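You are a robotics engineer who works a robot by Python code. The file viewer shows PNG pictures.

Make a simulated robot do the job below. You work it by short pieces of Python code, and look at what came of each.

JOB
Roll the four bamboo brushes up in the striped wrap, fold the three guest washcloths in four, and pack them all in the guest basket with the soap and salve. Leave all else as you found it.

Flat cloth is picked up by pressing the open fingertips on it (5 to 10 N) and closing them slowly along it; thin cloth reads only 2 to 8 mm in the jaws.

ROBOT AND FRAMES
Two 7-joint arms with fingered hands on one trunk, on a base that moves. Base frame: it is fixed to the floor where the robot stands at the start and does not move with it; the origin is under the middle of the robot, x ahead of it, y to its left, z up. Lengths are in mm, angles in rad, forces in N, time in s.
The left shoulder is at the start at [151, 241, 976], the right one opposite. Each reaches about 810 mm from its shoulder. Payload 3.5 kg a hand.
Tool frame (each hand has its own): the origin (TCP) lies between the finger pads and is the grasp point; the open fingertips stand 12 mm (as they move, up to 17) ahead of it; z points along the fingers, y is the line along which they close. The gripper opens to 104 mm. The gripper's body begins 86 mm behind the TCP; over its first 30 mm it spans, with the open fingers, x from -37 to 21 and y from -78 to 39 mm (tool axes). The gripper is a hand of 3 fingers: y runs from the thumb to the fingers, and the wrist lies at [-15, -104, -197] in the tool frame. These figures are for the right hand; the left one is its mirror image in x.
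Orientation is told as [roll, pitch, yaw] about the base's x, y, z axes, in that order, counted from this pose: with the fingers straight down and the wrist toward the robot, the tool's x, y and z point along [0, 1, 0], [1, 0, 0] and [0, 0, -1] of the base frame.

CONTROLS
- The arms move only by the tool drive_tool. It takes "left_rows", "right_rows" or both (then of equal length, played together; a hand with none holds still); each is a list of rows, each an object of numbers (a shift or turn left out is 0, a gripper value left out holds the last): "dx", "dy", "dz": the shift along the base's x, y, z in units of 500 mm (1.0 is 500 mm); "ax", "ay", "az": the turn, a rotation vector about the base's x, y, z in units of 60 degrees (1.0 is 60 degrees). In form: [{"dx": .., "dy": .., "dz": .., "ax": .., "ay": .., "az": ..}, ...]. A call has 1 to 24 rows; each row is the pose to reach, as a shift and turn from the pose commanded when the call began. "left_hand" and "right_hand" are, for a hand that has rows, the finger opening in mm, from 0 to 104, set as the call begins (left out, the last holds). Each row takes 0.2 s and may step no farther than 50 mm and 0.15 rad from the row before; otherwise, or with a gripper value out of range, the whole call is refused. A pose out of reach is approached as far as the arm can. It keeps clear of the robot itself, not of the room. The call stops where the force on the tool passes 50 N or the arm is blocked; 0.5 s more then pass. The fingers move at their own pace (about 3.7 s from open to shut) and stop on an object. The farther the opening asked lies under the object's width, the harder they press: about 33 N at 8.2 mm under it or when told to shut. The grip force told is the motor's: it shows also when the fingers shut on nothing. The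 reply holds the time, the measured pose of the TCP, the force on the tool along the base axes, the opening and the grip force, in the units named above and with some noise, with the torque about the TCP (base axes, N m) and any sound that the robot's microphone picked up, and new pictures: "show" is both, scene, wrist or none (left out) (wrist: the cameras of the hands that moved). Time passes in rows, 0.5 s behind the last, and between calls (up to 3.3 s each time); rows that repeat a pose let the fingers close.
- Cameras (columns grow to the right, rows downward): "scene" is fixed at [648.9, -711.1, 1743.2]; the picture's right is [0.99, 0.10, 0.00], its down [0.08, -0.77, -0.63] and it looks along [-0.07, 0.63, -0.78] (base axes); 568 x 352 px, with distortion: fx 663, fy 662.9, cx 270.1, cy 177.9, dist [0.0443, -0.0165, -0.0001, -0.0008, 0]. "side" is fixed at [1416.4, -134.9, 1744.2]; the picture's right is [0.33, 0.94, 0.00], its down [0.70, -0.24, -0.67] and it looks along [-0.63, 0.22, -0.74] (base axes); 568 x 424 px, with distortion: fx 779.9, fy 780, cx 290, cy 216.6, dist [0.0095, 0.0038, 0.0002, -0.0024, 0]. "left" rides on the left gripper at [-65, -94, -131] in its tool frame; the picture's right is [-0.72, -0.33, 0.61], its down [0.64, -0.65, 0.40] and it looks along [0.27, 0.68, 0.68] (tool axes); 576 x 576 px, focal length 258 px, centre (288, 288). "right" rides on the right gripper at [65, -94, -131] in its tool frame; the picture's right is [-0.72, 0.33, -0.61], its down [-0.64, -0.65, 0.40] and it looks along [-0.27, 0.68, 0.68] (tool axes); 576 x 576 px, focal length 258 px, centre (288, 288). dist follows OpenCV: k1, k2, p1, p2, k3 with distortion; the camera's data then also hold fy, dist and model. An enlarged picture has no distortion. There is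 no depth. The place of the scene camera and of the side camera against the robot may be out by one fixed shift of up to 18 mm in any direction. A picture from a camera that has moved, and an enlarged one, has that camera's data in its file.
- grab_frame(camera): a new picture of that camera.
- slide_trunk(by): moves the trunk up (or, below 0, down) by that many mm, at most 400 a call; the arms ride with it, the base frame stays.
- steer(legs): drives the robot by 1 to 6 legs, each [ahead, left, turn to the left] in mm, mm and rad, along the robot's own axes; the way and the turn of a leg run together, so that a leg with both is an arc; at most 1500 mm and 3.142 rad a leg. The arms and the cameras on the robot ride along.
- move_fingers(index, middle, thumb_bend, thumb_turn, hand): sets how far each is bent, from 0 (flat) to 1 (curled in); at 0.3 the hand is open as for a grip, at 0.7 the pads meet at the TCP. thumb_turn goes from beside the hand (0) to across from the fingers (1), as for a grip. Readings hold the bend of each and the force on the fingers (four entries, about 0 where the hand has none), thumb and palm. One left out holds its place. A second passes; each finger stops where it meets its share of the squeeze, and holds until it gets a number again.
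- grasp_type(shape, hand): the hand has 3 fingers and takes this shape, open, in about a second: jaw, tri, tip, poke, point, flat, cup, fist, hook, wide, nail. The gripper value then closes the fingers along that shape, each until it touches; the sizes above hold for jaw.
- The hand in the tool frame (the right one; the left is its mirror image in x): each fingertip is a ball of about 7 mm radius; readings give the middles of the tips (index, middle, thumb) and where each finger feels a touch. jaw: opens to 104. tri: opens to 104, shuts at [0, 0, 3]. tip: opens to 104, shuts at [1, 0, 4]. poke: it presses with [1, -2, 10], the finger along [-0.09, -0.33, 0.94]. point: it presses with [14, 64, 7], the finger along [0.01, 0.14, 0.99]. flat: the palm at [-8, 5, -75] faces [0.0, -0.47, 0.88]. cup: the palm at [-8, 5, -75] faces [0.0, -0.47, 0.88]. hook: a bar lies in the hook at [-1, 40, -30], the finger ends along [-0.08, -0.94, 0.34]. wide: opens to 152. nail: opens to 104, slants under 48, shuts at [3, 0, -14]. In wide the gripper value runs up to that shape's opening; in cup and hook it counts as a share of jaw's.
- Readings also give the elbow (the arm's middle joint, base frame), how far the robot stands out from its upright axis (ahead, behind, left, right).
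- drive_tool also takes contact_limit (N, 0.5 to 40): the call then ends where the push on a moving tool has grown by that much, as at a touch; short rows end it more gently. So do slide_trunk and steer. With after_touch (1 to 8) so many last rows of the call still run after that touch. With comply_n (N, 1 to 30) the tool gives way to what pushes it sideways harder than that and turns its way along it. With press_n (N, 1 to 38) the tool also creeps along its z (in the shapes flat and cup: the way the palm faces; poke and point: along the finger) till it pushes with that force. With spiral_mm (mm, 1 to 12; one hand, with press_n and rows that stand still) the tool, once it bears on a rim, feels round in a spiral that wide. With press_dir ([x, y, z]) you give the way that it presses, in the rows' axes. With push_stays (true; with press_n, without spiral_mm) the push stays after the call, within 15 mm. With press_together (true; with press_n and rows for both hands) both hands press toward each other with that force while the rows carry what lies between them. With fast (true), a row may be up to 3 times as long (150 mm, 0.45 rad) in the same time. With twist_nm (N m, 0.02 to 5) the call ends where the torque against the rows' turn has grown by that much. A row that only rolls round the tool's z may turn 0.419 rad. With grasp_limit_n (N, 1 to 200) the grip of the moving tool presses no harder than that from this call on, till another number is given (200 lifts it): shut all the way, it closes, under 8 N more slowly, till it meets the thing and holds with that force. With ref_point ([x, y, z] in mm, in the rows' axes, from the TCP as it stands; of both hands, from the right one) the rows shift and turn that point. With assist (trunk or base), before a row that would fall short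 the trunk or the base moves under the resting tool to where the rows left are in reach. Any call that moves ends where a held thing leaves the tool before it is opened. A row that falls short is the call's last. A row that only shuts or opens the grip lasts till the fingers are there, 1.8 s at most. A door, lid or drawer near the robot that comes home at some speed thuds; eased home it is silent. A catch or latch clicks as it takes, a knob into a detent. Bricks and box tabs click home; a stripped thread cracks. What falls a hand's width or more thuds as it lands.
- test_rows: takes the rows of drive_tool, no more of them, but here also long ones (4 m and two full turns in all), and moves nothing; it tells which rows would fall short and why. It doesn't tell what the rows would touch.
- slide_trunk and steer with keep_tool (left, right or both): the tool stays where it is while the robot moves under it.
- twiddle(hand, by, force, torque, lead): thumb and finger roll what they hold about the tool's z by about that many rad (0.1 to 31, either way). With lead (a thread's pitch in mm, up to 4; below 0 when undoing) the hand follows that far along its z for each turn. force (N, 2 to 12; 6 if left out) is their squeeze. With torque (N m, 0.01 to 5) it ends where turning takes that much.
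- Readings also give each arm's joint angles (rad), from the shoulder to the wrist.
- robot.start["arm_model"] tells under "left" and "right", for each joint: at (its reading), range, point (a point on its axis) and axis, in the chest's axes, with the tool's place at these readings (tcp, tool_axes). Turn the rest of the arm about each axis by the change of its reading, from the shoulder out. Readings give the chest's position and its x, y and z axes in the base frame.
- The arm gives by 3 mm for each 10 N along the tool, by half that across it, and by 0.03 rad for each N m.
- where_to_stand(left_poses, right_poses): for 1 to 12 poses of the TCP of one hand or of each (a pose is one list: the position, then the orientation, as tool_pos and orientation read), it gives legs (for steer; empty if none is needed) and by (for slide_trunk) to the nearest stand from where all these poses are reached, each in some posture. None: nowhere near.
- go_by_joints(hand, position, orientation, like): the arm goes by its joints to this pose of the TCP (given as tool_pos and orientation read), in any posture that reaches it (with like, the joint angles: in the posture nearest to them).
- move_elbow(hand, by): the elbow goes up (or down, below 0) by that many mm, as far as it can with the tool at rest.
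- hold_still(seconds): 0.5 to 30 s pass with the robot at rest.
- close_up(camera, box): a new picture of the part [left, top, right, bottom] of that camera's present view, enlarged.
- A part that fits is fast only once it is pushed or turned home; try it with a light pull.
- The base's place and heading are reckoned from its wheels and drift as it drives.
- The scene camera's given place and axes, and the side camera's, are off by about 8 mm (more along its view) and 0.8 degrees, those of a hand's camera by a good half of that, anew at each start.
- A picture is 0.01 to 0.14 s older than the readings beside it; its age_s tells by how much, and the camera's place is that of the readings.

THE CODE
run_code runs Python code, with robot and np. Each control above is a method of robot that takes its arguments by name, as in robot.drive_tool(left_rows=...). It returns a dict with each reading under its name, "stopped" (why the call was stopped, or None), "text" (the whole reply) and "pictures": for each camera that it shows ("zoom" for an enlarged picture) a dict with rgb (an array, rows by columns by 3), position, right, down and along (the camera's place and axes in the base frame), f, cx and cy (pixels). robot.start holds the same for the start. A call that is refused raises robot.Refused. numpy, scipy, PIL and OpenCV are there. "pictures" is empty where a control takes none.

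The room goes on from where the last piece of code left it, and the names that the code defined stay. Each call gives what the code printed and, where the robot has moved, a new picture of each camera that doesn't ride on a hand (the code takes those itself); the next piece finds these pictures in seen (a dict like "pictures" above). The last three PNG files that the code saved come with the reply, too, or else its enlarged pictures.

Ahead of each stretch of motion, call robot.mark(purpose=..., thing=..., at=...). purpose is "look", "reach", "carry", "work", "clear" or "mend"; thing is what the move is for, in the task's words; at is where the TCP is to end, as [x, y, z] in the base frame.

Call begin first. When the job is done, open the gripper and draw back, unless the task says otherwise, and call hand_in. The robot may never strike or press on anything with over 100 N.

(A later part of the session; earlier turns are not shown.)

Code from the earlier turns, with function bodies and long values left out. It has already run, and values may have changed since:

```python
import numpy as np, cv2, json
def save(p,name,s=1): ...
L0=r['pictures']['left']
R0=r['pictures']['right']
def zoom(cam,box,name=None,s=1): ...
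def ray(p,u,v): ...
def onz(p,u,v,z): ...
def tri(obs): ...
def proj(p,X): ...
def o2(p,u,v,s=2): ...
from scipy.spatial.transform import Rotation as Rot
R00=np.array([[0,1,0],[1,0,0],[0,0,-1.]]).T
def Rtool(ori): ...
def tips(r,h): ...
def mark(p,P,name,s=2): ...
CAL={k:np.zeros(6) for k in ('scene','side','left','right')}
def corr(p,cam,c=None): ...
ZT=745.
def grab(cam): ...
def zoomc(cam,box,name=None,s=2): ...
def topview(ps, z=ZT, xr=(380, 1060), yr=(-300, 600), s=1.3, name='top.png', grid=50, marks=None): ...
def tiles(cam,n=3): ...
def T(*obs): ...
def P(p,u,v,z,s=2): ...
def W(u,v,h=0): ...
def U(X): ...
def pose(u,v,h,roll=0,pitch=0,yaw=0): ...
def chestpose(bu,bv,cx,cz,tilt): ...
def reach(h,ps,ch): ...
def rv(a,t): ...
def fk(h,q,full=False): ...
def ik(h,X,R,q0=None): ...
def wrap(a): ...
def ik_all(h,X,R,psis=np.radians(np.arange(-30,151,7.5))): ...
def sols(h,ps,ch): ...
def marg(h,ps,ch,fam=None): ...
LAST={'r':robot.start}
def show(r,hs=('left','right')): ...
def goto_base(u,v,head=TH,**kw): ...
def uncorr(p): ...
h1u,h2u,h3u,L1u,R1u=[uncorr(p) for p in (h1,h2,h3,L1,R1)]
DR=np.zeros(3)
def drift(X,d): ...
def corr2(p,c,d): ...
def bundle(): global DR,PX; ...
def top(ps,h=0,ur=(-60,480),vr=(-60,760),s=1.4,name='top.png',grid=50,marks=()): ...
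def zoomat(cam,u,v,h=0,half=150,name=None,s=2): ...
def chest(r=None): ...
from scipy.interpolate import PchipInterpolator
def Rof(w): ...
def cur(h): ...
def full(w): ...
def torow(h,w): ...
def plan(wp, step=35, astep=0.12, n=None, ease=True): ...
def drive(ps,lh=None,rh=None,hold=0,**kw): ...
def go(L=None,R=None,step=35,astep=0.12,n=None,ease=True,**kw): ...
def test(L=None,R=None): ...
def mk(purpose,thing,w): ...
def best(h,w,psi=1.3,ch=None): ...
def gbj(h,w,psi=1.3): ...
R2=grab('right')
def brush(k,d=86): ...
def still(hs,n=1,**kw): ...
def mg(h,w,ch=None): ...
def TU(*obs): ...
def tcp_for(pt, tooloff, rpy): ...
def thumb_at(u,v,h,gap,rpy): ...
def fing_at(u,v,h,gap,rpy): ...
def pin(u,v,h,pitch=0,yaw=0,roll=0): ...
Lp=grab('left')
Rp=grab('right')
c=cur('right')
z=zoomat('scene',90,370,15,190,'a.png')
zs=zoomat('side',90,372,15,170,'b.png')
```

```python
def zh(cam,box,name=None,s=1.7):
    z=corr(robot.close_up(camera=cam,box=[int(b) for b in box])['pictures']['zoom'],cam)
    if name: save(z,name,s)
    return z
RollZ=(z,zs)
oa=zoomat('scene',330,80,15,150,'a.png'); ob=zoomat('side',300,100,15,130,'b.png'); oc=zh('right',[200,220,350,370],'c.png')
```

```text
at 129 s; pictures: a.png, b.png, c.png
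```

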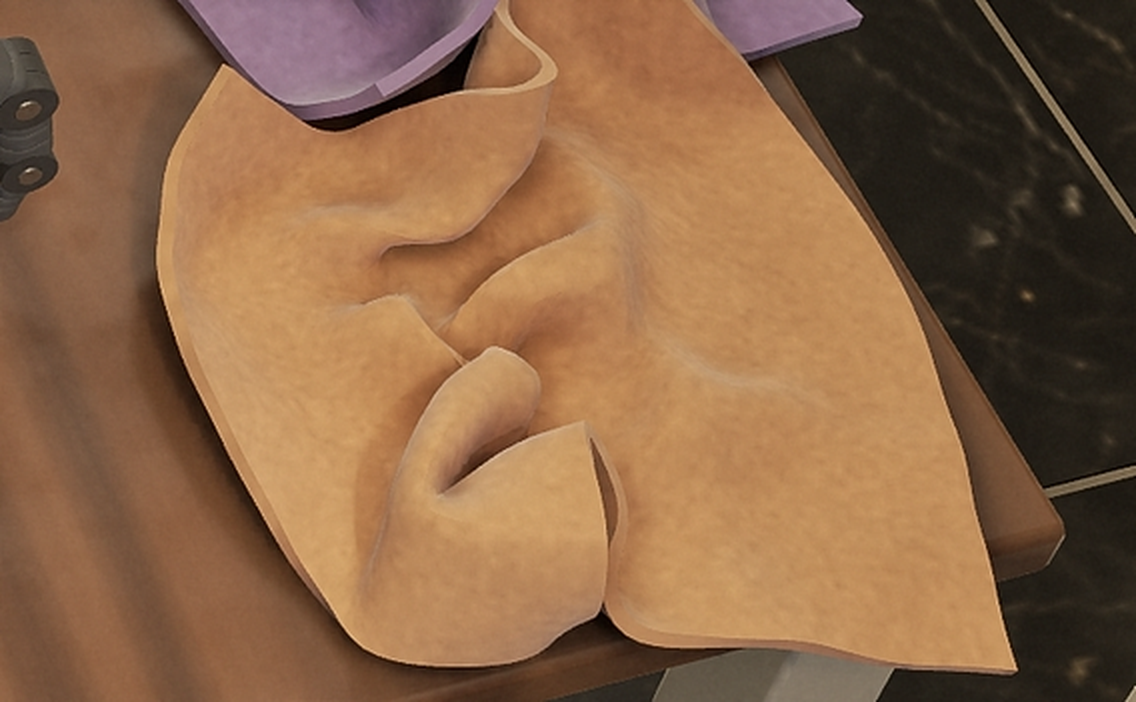

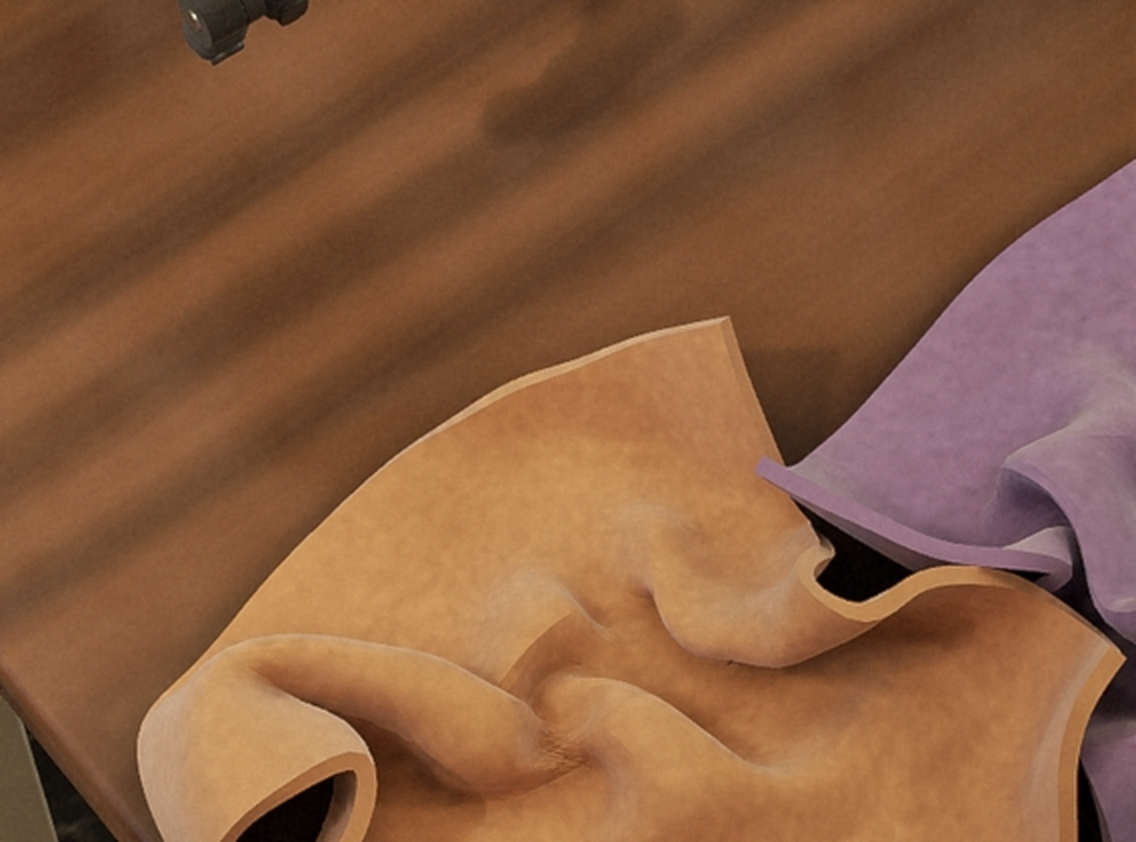

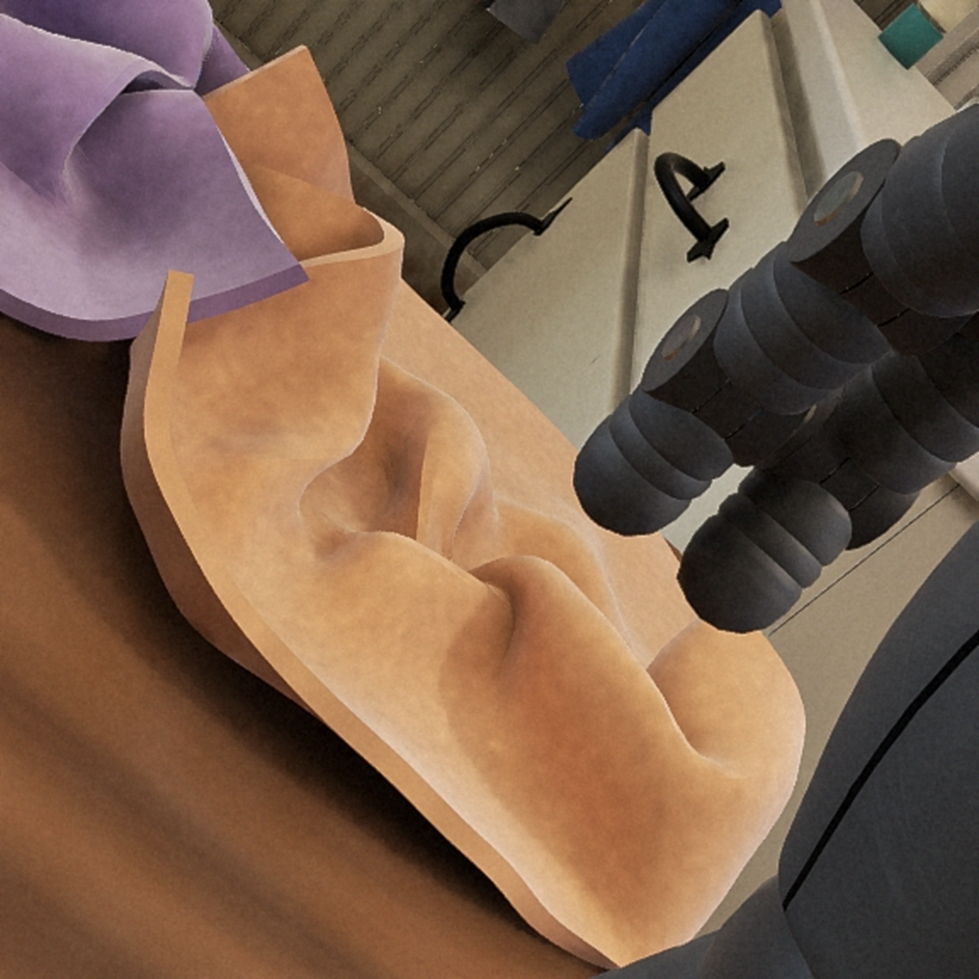

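```python
print('C',TU((oa,222,66),(ob,728,319),(oc,180,272,1.7)))
print('P2',TU((oa,378,92),(ob,762,468),(oc,304,272,1.7)))
Sx=grab('scene'); Dx=grab('side')
od=zoomc('scene',[425,235,505,300],'a.png'); oe=zoomc('side',[140,370,215,424],'b.png'); of=zoomat('scene',330,200,25,110,'c.png')
```

```text
C (array([265.8, 175.3,  42.9]), [0.4, 0.4, 0.6])
P2 (array([302.7, 156.2,  42.5]), [0.4, 0.6, 1.0])
at 129 s; pictures: a.png, b.png, c.png
```

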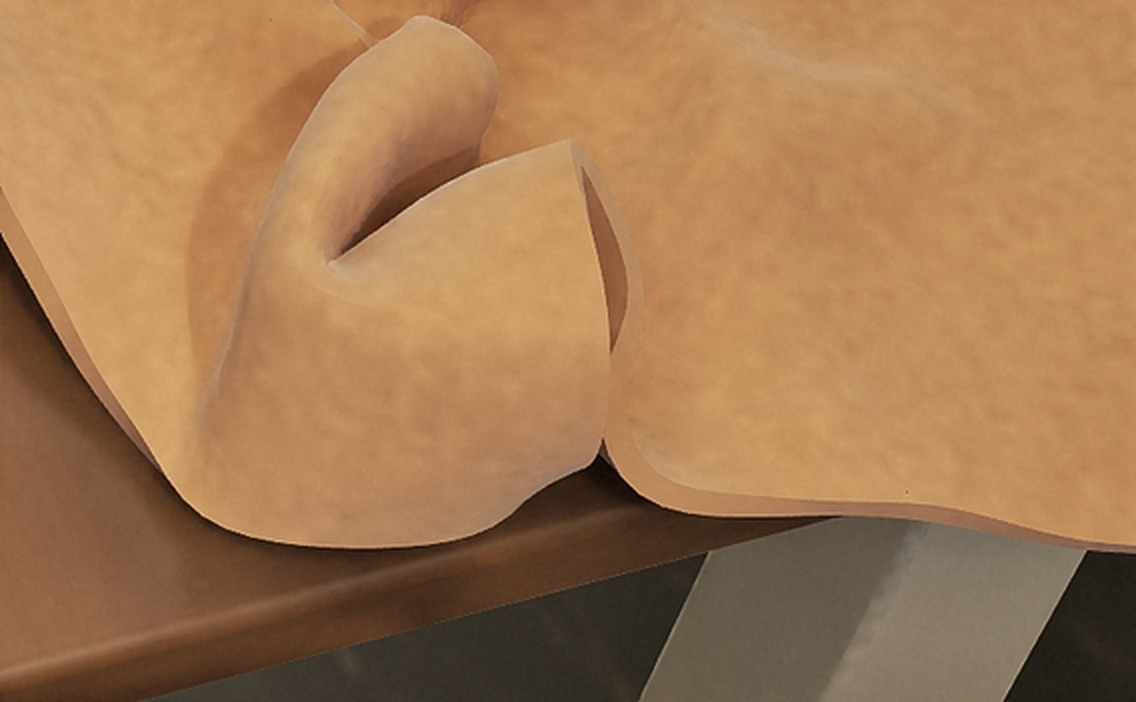

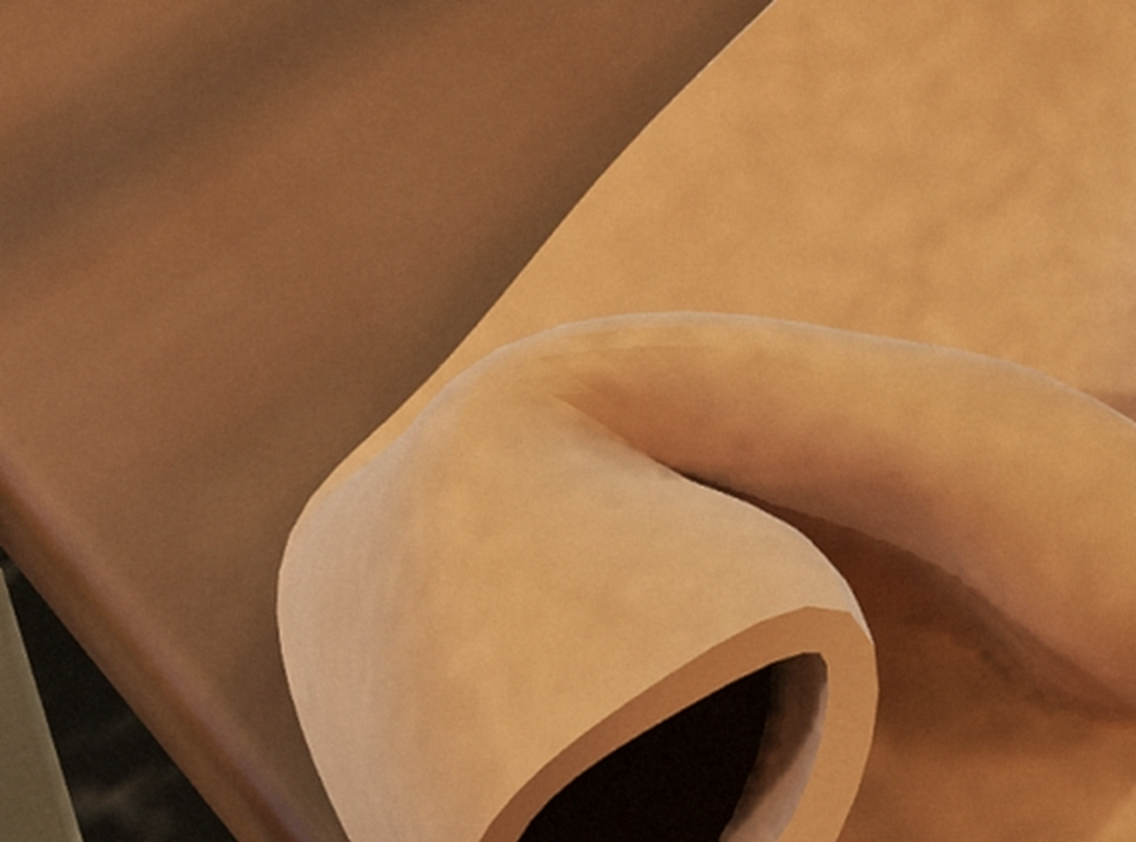

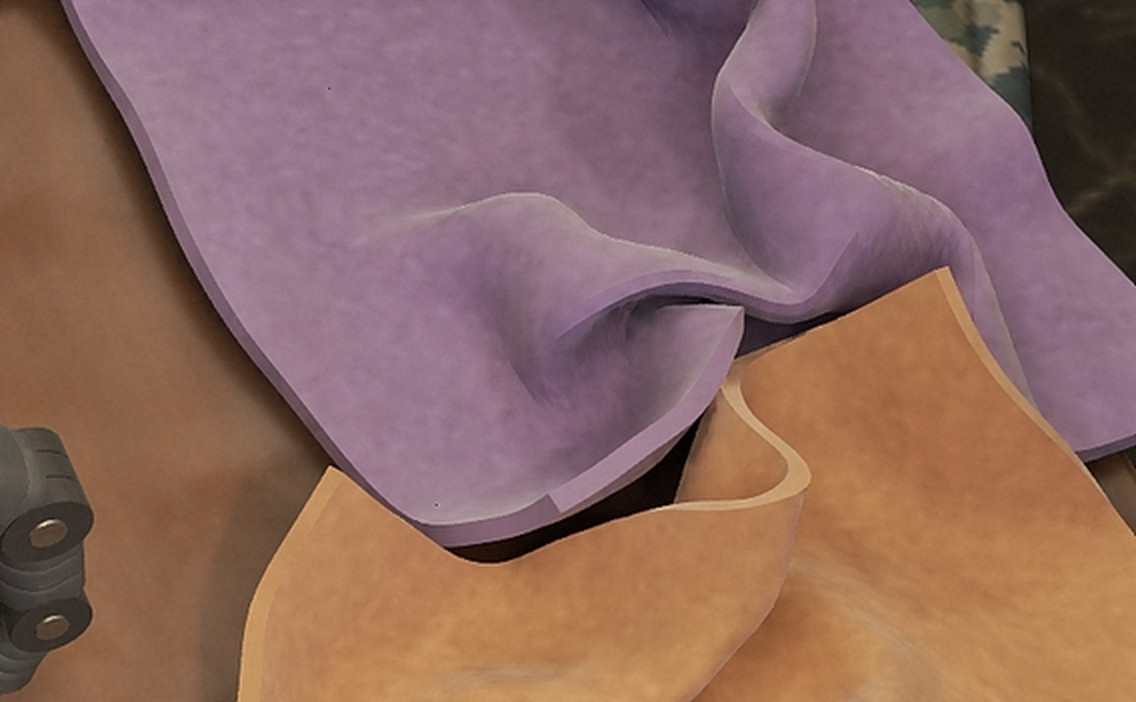

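```python
R0c=corr2(R0,CAL['right'],DR); R1c=corr(R1u,'right'); L0c=corr2(L0,CAL['left'],DR); L1c=corr(L1u,'left')
print('vanity near corner',TU((R0c,421,140,1.5),(R1c,418,397,1.5),(R2,778,425,2),(L0c,519,95,1.5)))
print('vanity far corner',TU((R0c,441,8,1.5),(R1c,512,240,1.5),(R2,805,250,2),(L0c,331,162,1.5)))
print('stool top corner',TU((R1c,458,668,1.5),(R2,752,853,2)))
print('sponge',TU((R1c,484,742,1.5),(R2,800,958,2)))
for h in (-745,-300,-100,0,100,150):
    print(h,'basin rim rays',[U(P(R1c,a,b,ZT+h,1.5)).round() for a,b in [(617,632),(615,860),(668,617)]])
print('tap',TU((R1c,562,657,1.5),(R2,907,835,2)))
Rp=grab('right'); Rq=Rp
print('basin corner',TU((R1c,668,620,1.5),(Rp,730,645,1.5)))
```

```text
vanity near corner (array([450.4,  -6.2,  75.4]), [4.9, 5.0, 5.1, 5.2])
vanity far corner (array([1133.5,   -0.9,   88.5]), [3.9, 2.9, 6.1, 4.3])
stool top corner (array([ 315.7, -523.8, -333.3]), [1.2, 1.2])
sponge (array([ 213.4, -628.8, -316.3]), [0.6, 0.6])
-745 basin rim rays [array([ 1044., -1783.,  -745.]), array([  206., -1774.,  -745.]), array([ 1398., -2310.,  -745.])]
-300 basin rim rays [array([  673., -1083.,  -300.]), array([  146., -1077.,  -300.]), array([  895., -1414.,  -300.])]
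-100 basin rim rays [array([ 506., -768., -100.]), array([ 120., -764., -100.]), array([  669., -1011.,  -100.])]
0 basin rim rays [array([ 423., -611.,    0.]), array([ 106., -608.,    0.]), array([ 556., -810.,    0.])]
100 basin rim rays [array([ 339., -454.,  100.]), array([  93., -451.,  100.]), array([ 443., -609.,  100.])]
150 basin rim rays [array([ 298., -375.,  150.]), array([  86., -373.,  150.]), array([ 387., -508.,  150.])]
tap (array([ 397.4, -651.5, -155.8]), [1.3, 1.3])
basin corner (array([ 493.3, -676.4,   59.8]), [15.9, 15.9])
at 129 s; pictures: none, as the robot has not moved
```

```python
def dens(pl,n=30):
    pl=np.array(pl,float); t=np.r_[0,np.cumsum(np.linalg.norm(np.diff(pl,axis=0),axis=1))]; s=np.linspace(0,t[-1],n*len(pl))
    return PchipInterpolator(t,pl)(s)
def curve(p1,pl1,p2,pl2,s1=2,s2=2):
    D=dens(pl2); rs=[ray(*o2(p2,a,b,s2)) for a,b in D]; o_2=rs[0][0]; d2=np.array([x[1] for x in rs]); out=[]; j0=0
    for a,b in pl1:
        o,d=ray(*o2(p1,a,b,s1)); n=np.cross(d,d2); n/=np.linalg.norm(n,axis=1)[:,None]; e=np.abs(n@(o_2-o)); e[:j0]=1e9
        loc=[j for j in range(j0,len(e)) if e[j]<0.6]
        j=loc[0]+int(np.argmin(e[loc[0]:loc[0]+12])) if loc else int(np.argmin(e)); j0=j
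        X,_=tri([o2(p1,a,b,s1),o2(p2,*D[j],s2)]); out.append(np.r_[U(X),e[j]])
    return np.array(out).round(1)
print(curve(oa,[(222,66),(195,115),(170,165),(162,240),(180,330),(230,440),(290,560),(335,615)],ob,[(728,319),(650,335),(520,380),(420,440),(330,510),(240,605),(190,668),(150,710)]))
print(curve(oa,[(222,66),(260,92),(300,120),(340,131),(400,108),(460,92),(520,88),(552,72)],oc,[(180,272),(160,310),(135,345),(150,342),(190,322),(305,268),(380,252),(398,238)],2,1.7))
print('B',U(P(oa,1015,670,ZT+2)),'near edge bend',U(P(oa,365,650,ZT+4)),U(P(oa,520,660,ZT+10)))
```

```text
[[265.7 175.3  42.3   0.3]
 [255.8 167.5  34.2   0.1]
 [246.2 158.7  26.2   0.1]
 [236.8 139.6  21.    0.2]
 [231.7 113.4  17.6   0.2]
 [232.1  79.3  15.1   0.2]
 [236.2  45.9   6.4   0.1]
 [241.2  28.3   5.4   0. ]]
[[265.6 175.4  42.3   0.1]
 [278.1 173.3  28.9   0.1]
 [292.  171.8  13.    0.1]
 [305.1 170.9   4.6   0.7]
 [316.  162.6  21.5   0. ]
 [326.7 153.8  36.2   0. ]
 [337.9 144.6  45.7   0. ]
 [346.9 144.7  46.6   3.4]]
B [401.71 -31.29   2.  ] near edge bend [245.01  17.48   4.  ] [279.     1.43  10.  ]
at 129 s; pictures: none, as the robot has not moved
```

```python
pc=np.array([266,165.5,23.5]); ry=(0,-.43,-1.05)
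wC=tcp_for(pc,(0,0,4),ry); zC=(Rot.from_euler('xyz',ry).as_matrix()@R00)[:,2]
ch=chestpose(-430,200,65,1143,.185)
for w in [wC,np.r_[wC[:3]-60*zC,ry],(130,215,150,-.6,-.1,-.3),(60,195,250,-.78,0,0),(150,195,120,-.78,.2,0),(0,195,20,-.78,-.8,0)]: print(np.round(w,1),mg('left',w,ch))
for w in [(60,-5,250,.78,0,0),(150,-5,120,.78,.2,0),(0,-5,20,.78,-.8,0),(50,-10,10,0,-.8,1.57),(50,200,40,0,.5,1.57),(180,-10,10,0,-.8,1.57),(180,200,40,0,.5,1.57)]: print(np.round(w,1),mg('right',w,ch))
```

```text
[265.2 166.9  27.1   0.   -0.4  -1. ] None
[252.7 188.6  81.7   0.   -0.4  -1. ] (0.6, 75, array([ 1.34,  0.2 , -1.33,  0.77,  2.09, -0.55, -1.08]))
[130.  215.  150.   -0.6  -0.1  -0.3] (0.77, 75, array([ 1.28,  0.63, -1.26,  1.75,  1.02, -0.73,  1.  ]))
[ 60.  195.  250.   -0.8   0.    0. ] (0.32, 75, array([ 1.37,  0.67, -1.2 ,  2.2 ,  0.77, -1.09,  1.79]))
[150.  195.  120.   -0.8   0.2   0. ] (0.92, 75, array([ 1.27,  0.52, -1.3 ,  1.59,  1.01, -0.77,  1.41]))
[  0.  195.   20.   -0.8  -0.8   0. ] (0.39, 75, array([ 0.68,  0.6 , -1.61,  1.77, -1.44, -0.89,  2.61]))
[ 60.   -5.  250.    0.8   0.    0. ] (0.34, 75, array([ 0.95,  1.3 , -0.72,  2.17,  1.42, -0.76,  1.05]))
[150.   -5.  120.    0.8   0.2   0. ] (0.95, 75, array([ 1.12,  0.95, -1.07,  1.57,  1.58, -0.76,  0.71]))
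[ 0.  -5.  20.   0.8 -0.8  0. ] (0.25, 75, array([-0.07,  0.87, -0.54,  1.74, -2.61, -0.54, -2.55]))
[ 50.  -10.   10.    0.   -0.8   1.6] (0.36, 68, array([ 0.82,  0.67, -0.87,  0.84,  2.5 , -1.48, -2.  ]))
[ 50.  200.   40.    0.    0.5   1.6] (0.5, 75, array([ 1.33,  0.1 , -1.4 ,  1.31,  1.19, -1.44, -0.4 ]))
[180.  -10.   10.    0.   -0.8   1.6] None
[180.  200.   40.    0.    0.5   1.6] None
at 129 s; pictures: none, as the robot has not moved
```

```python
Lset=[wC,(130,215,150,-.6,-.1,-.3),(40,195,250,-.78,0,0),(10,195,200,-.78,0,0),(150,195,120,-.78,.2,0),(5,195,20,-.78,-.7,0),(280,195,120,-.78,0,0),(280,350,20,0,-.5,-.7)]
Rset=[(40,-5,250,.78,0,0),(10,-5,200,.78,0,0),(150,-5,120,.78,.2,0),(5,-5,20,.78,-.7,0),(280,-5,120,.78,0,0),(60,-10,10,0,-.8,1.57),(60,200,40,0,.5,1.57),(190,-10,10,0,-.8,1.57),(190,200,40,0,.5,1.57),(290,165,30,0,-.4,.7)]
for bu,bv in [(-390,190),(-360,190),(-330,190),(-360,150),(-330,130)]:
    ch=chestpose(bu,bv,65,1143,.185); f=lambda h,w:(lambda m:'--' if m is None else m[0])(mg(h,w,ch))
    print(bu,bv,'L',[f('left',w) for w in Lset],'R',[f('right',w) for w in Rset])
```

```text
-390 190 L [0.59, 0.58, 0.08, 0.01, 0.73, 0.48, 0.8, 0.84] R [0.11, 0.03, 0.75, 0.26, 1.1, 0.26, 0.51, '--', '--', 0.72]
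-360 190 L [0.7, 0.45, '--', '--', 0.6, 0.5, 0.87, 1.1] R [0.0, '--', 0.62, 0.29, 1.14, 0.29, 0.52, '--', 0.29, 0.8]
-330 190 L [0.79, 0.34, '--', '--', 0.48, 0.52, 0.93, 1.04] R ['--', '--', 0.5, 0.22, 0.98, 0.32, 0.5, 0.34, 0.39, 0.87]
-360 150 L [0.8, 0.43, '--', '--', 0.56, 0.42, 0.96, 0.84] R ['--', '--', 0.58, 0.25, 1.1, 0.28, 0.41, '--', 0.08, 0.7]
-330 130 L [0.92, 0.31, '--', '--', 0.43, 0.37, 0.91, 0.91] R ['--', '--', 0.44, 0.15, 0.92, 0.31, 0.37, 0.31, 0.14, 0.71]
at 129 s; pictures: none, as the robot has not moved
```

```python
mk('reach','orange washcloth',wC)
r=goto_base(-390,190); show(r)
pre=np.r_[wC[:3]-55*zC,ry]
Lw=[(70,440,150,0,0,-.15),(185,280,130,0,-.25,-.65),pre]
Rw=[(165,-10,100,0,-.4,.05),(160,-20,100,0,-.4,.15),(155,-25,100,0,-.4,.25)]
test(L=Lw+[wC],R=Rw+[Rw[-1]])
```

```text
t 130.7 stopped: None 
  left uvh [ 48.3 550.  138.2] rpy [-0.   0.1 -0. ] F [-0.2 -0.1 -0.1] gap 49.0 grip 0.1 q [ 1.38  1.5  -1.37  2.22  1.04 -1.06  0.86] elb [-261.  729.  381.]
  right uvh [170.1 -10.2 100.1] rpy [-0.01 -0.4   0.01] F [ 0.4 -0.5  0.9] gap 58.6 grip 0.0 q [ 1.17  0.9  -1.42  2.09  0.05 -1.18  1.45] elb [-132. -271.  281.]
every row is in reach
left fingertips at the last pose, as now bent (base frame): [[829.0, -7.0, 782.0], [840.0, 6.0, 782.0], [787.0, 34.0, 756.0]]
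right fingertips at the last pose, as now bent (base frame): [[802.0, -177.0, 856.0], [812.0, -191.0, 856.0], [749.0, -222.0, 828.0]]
at 131 s; pictures: scene, side
```

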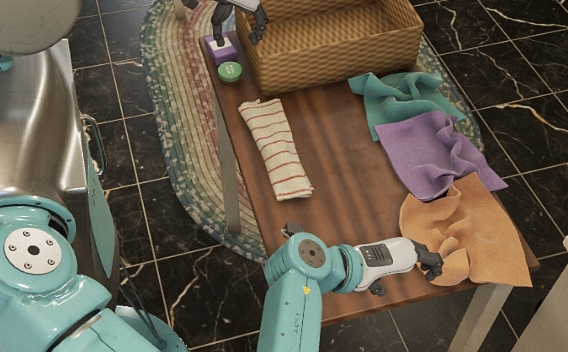

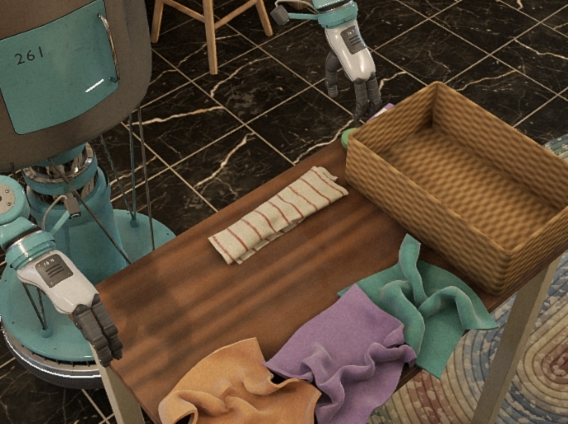

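```python
r=go(L=Lw,step=[38,38,22],lh=30)
a1=zoomat('side',*U(r['left_tool_pos'])+[5,-10,-25],75); mark(a1,tips(r,'left'),'a.png')
a2=zoomat('scene',*U(r['left_tool_pos'])+[5,-10,-25],85); mark(a2,tips(r,'left'),'b.png')
Lp=grab('left'); mark(Lp,[W(265.8,175.3,42.9),W(302.7,156.2,42.5)],'l.png')
```

```text
t 134.4 stopped: None 
  left uvh [254.1 186.6  77. ] rpy [-0.   -0.43 -1.04] F [-1.3  2.1 -0.6] gap 30.4 grip 0.0 q [ 1.29  0.35 -1.35  1.08  1.87 -0.46 -0.81] elb [-45. 506. 268.]
   ["left joints allow a turn about the tool's z of: [0.524, 0.0]"]
at 134 s; pictures: scene, side, a.png, b.png, l.png
```

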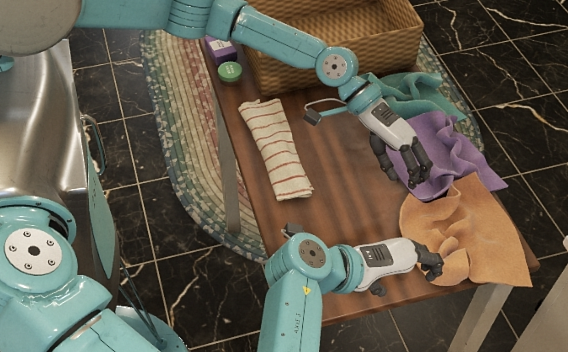

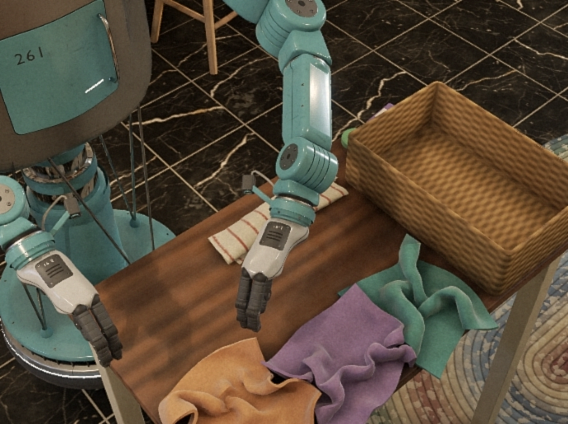

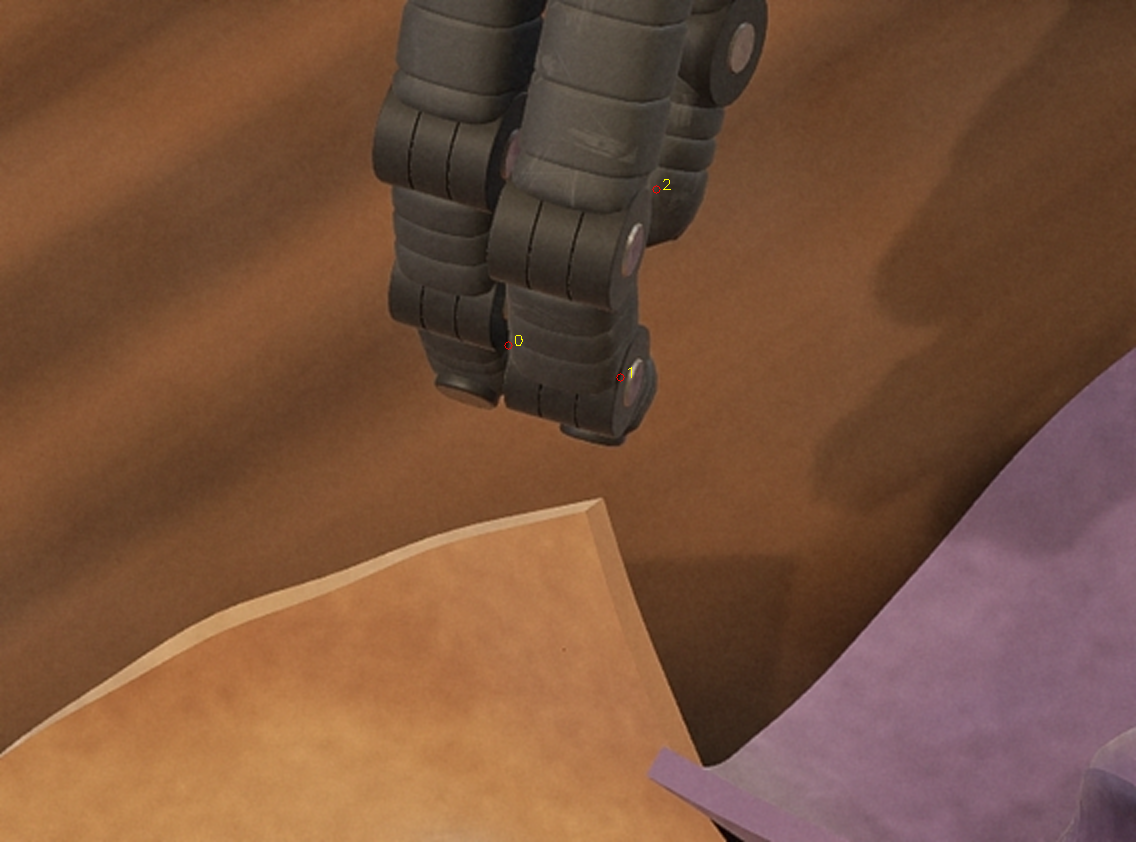

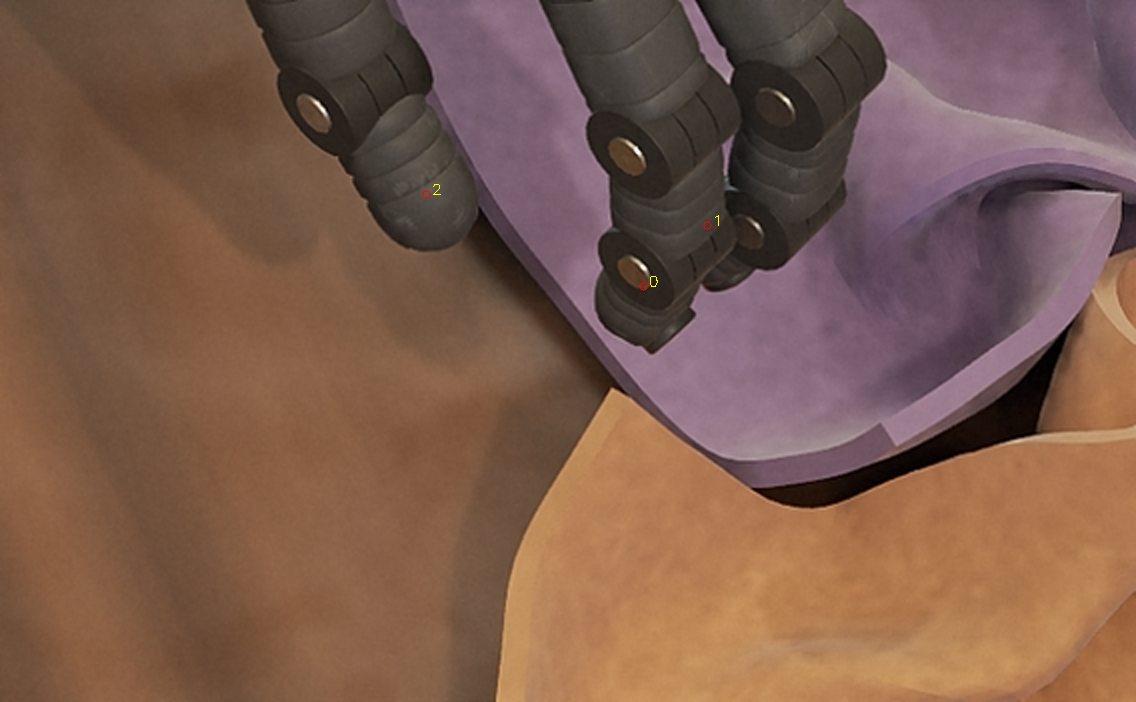

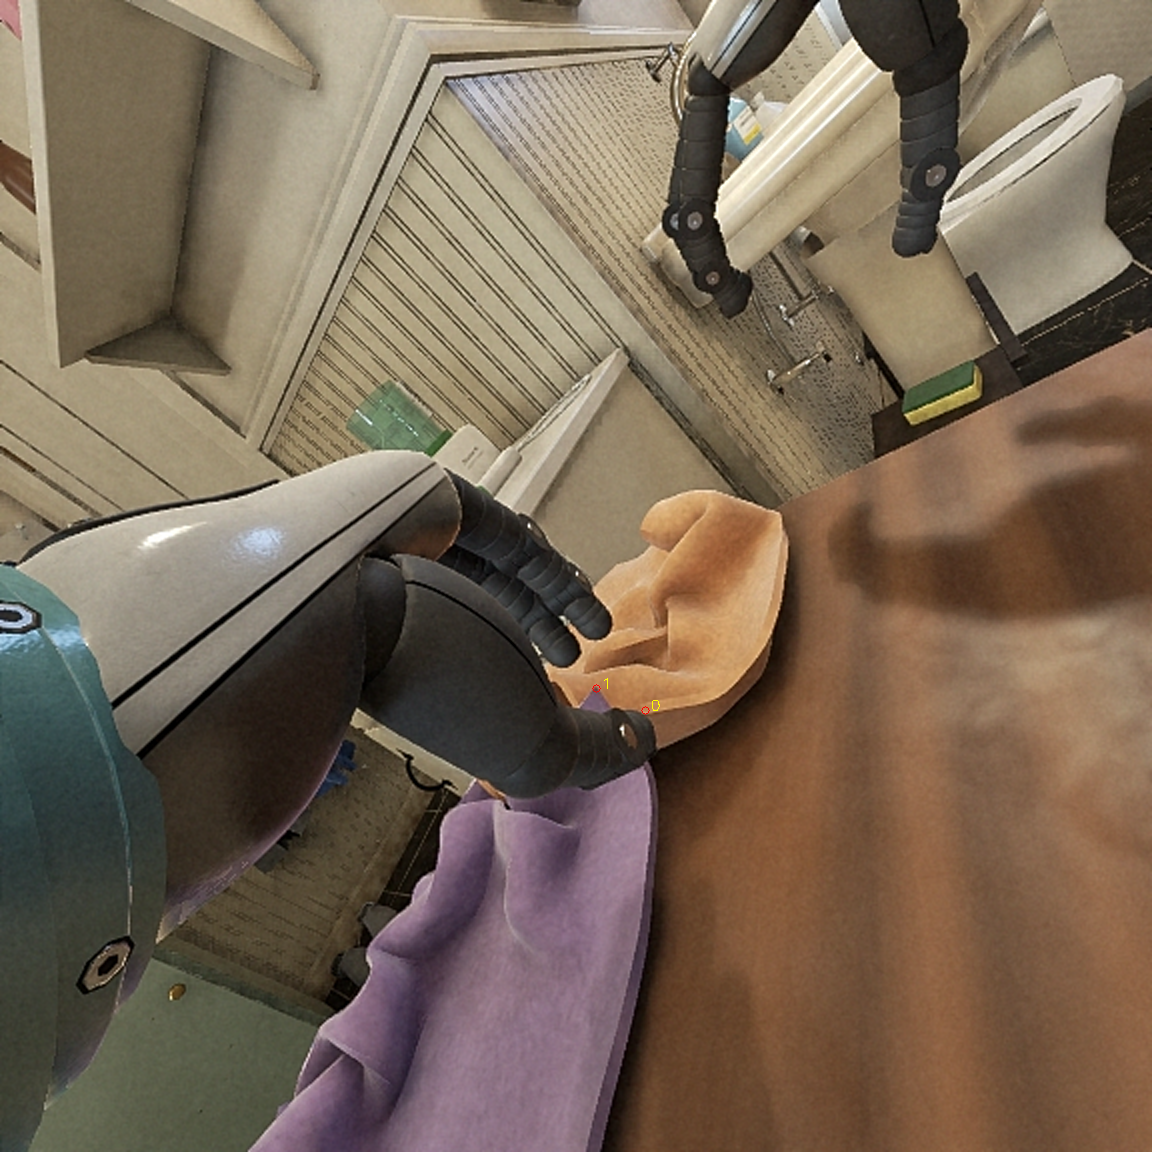

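```python
r=go(L=[wC+[-1,1.5,0,0,0,0]],step=13)
a2=zoomat('scene',266,160,25,85,'b.png')
r=still(['left'],2,left_hand=0,grasp_limit_n=20); print(r['left_fingertips'])
a1=zoomat('side',266,160,25,75,'a.png'); save(grab('left'),'l.png',1.5)
```

```text
t 135.8 stopped: None 
  left uvh [263.7 168.4  27. ] rpy [-0.   -0.43 -1.05] F [-1.3  1.9 -0.5] gap 30.4 grip 0.1 q [ 1.19  0.17 -1.2   0.77  1.95 -0.53 -1.13] elb [-50. 454. 240.]
   ["left joints allow a turn about the tool's z of: [0.175, 0.0]"]
t 137.9 stopped: None 
  left uvh [263.7 168.4  26.9] rpy [-0.   -0.43 -1.05] F [-1.2  1.6 -0.6] gap 0.0 grip 20.1 q [ 1.19  0.17 -1.2   0.78  1.95 -0.53 -1.13] elb [-50. 454. 240.]
[[-6.2, 4.4, 5.0], [10.8, 0.1, 4.5], [-0.6, -8.3, 3.7]]
at 138 s; pictures: scene, side, b.png, a.png, l.png
```

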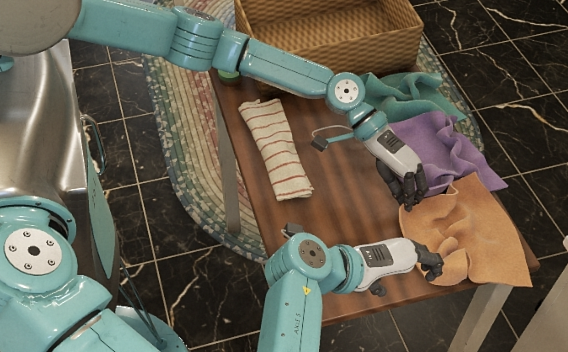

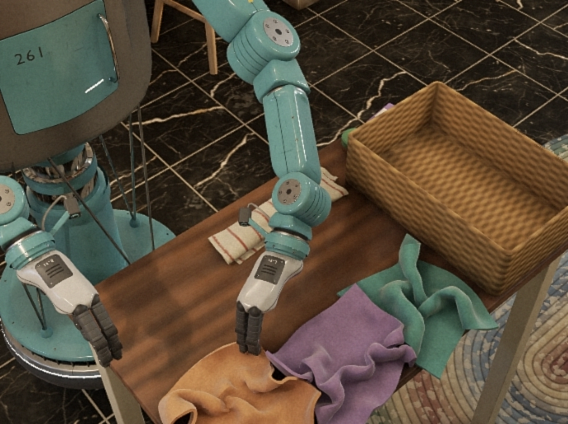

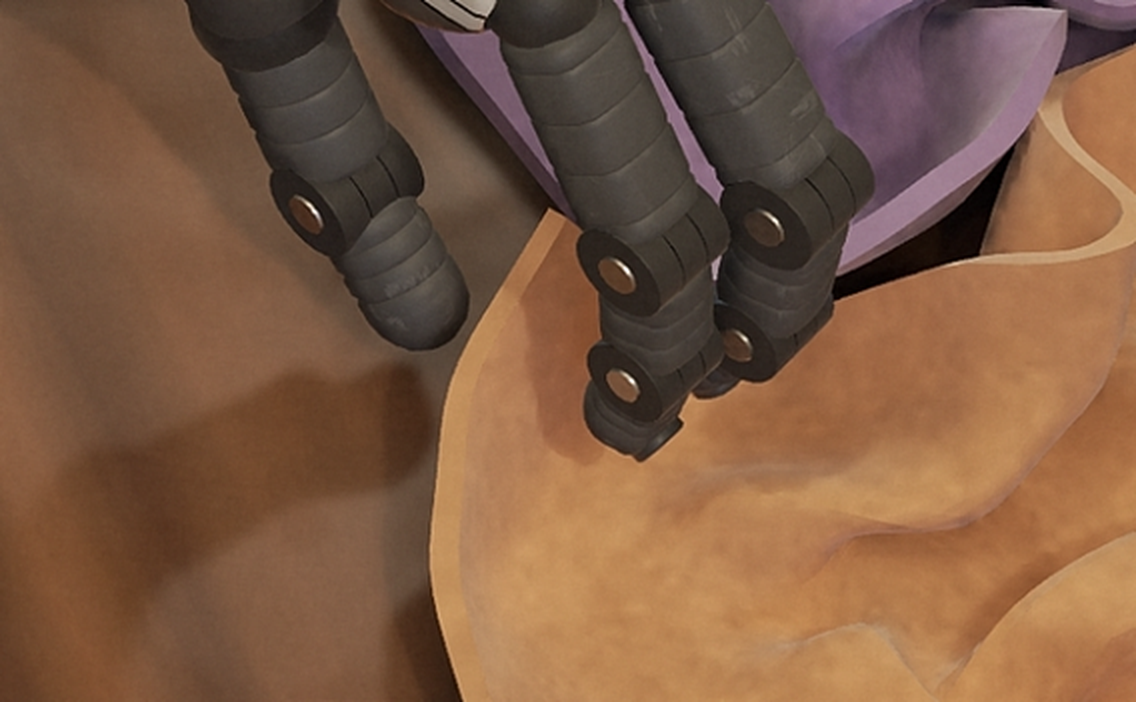

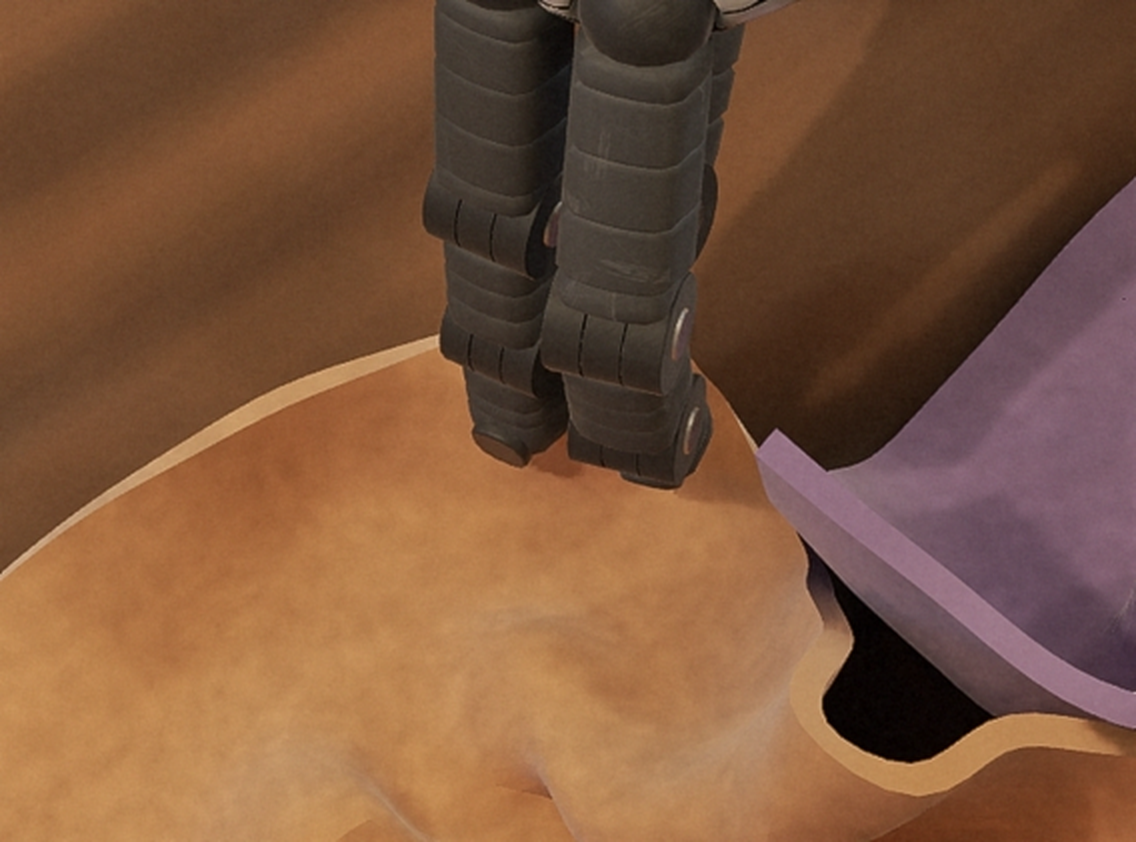

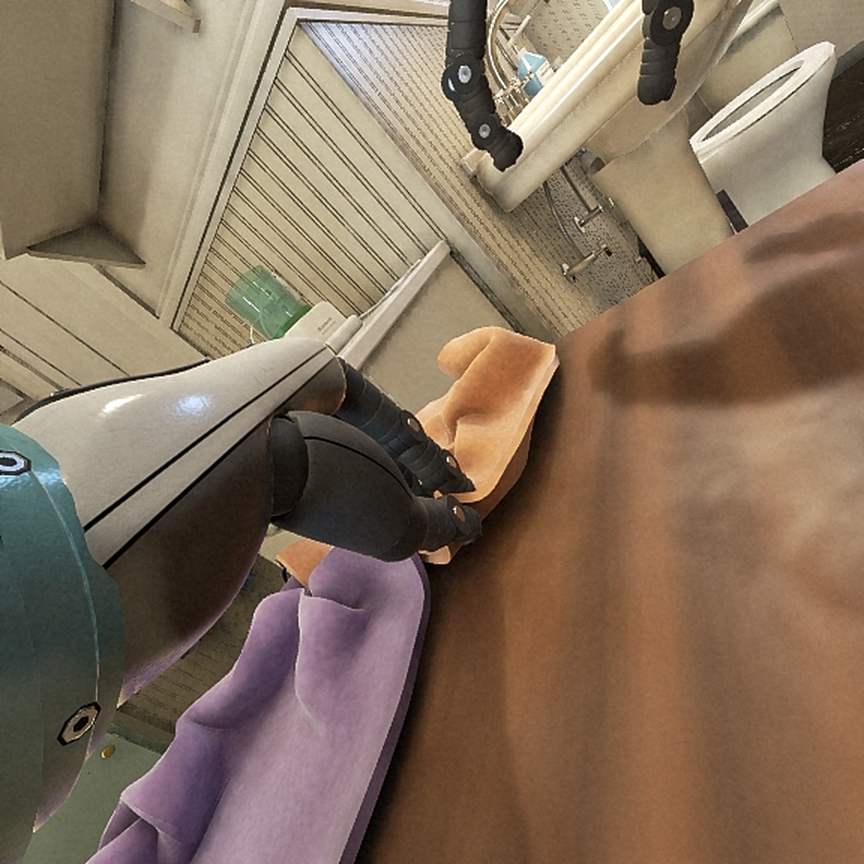

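```python
mk('work','orange washcloth',(150,215,260))
r=go(L=[(245,166,60,-.05,-.4,-1.0),(190,190,160,-.3,-.25,-.6),(150,215,260,-.5,0,-.2)],step=[18,28,28])
a2=zoomat('scene',200,130,130,220,'a.png'); a1=zoomat('side',200,130,130,220,'b.png'); Rp=grab('right'); save(Rp,'r.png',1.5)
```

```text
t 140.9 stopped: None 
  left uvh [150.  215.3 260.1] rpy [-0.49 -0.   -0.2 ] F [-1.3  1.3 -0.4] gap 0.0 grip 20.4 q [ 1.82  0.66 -1.54  1.88  1.24 -0.92  1.31] elb [-55. 592. 411.]
   ["left joints allow a turn about the tool's z of: [2.443, -2.443]"]
at 142 s; pictures: scene, side, a.png, b.png, r.png
```

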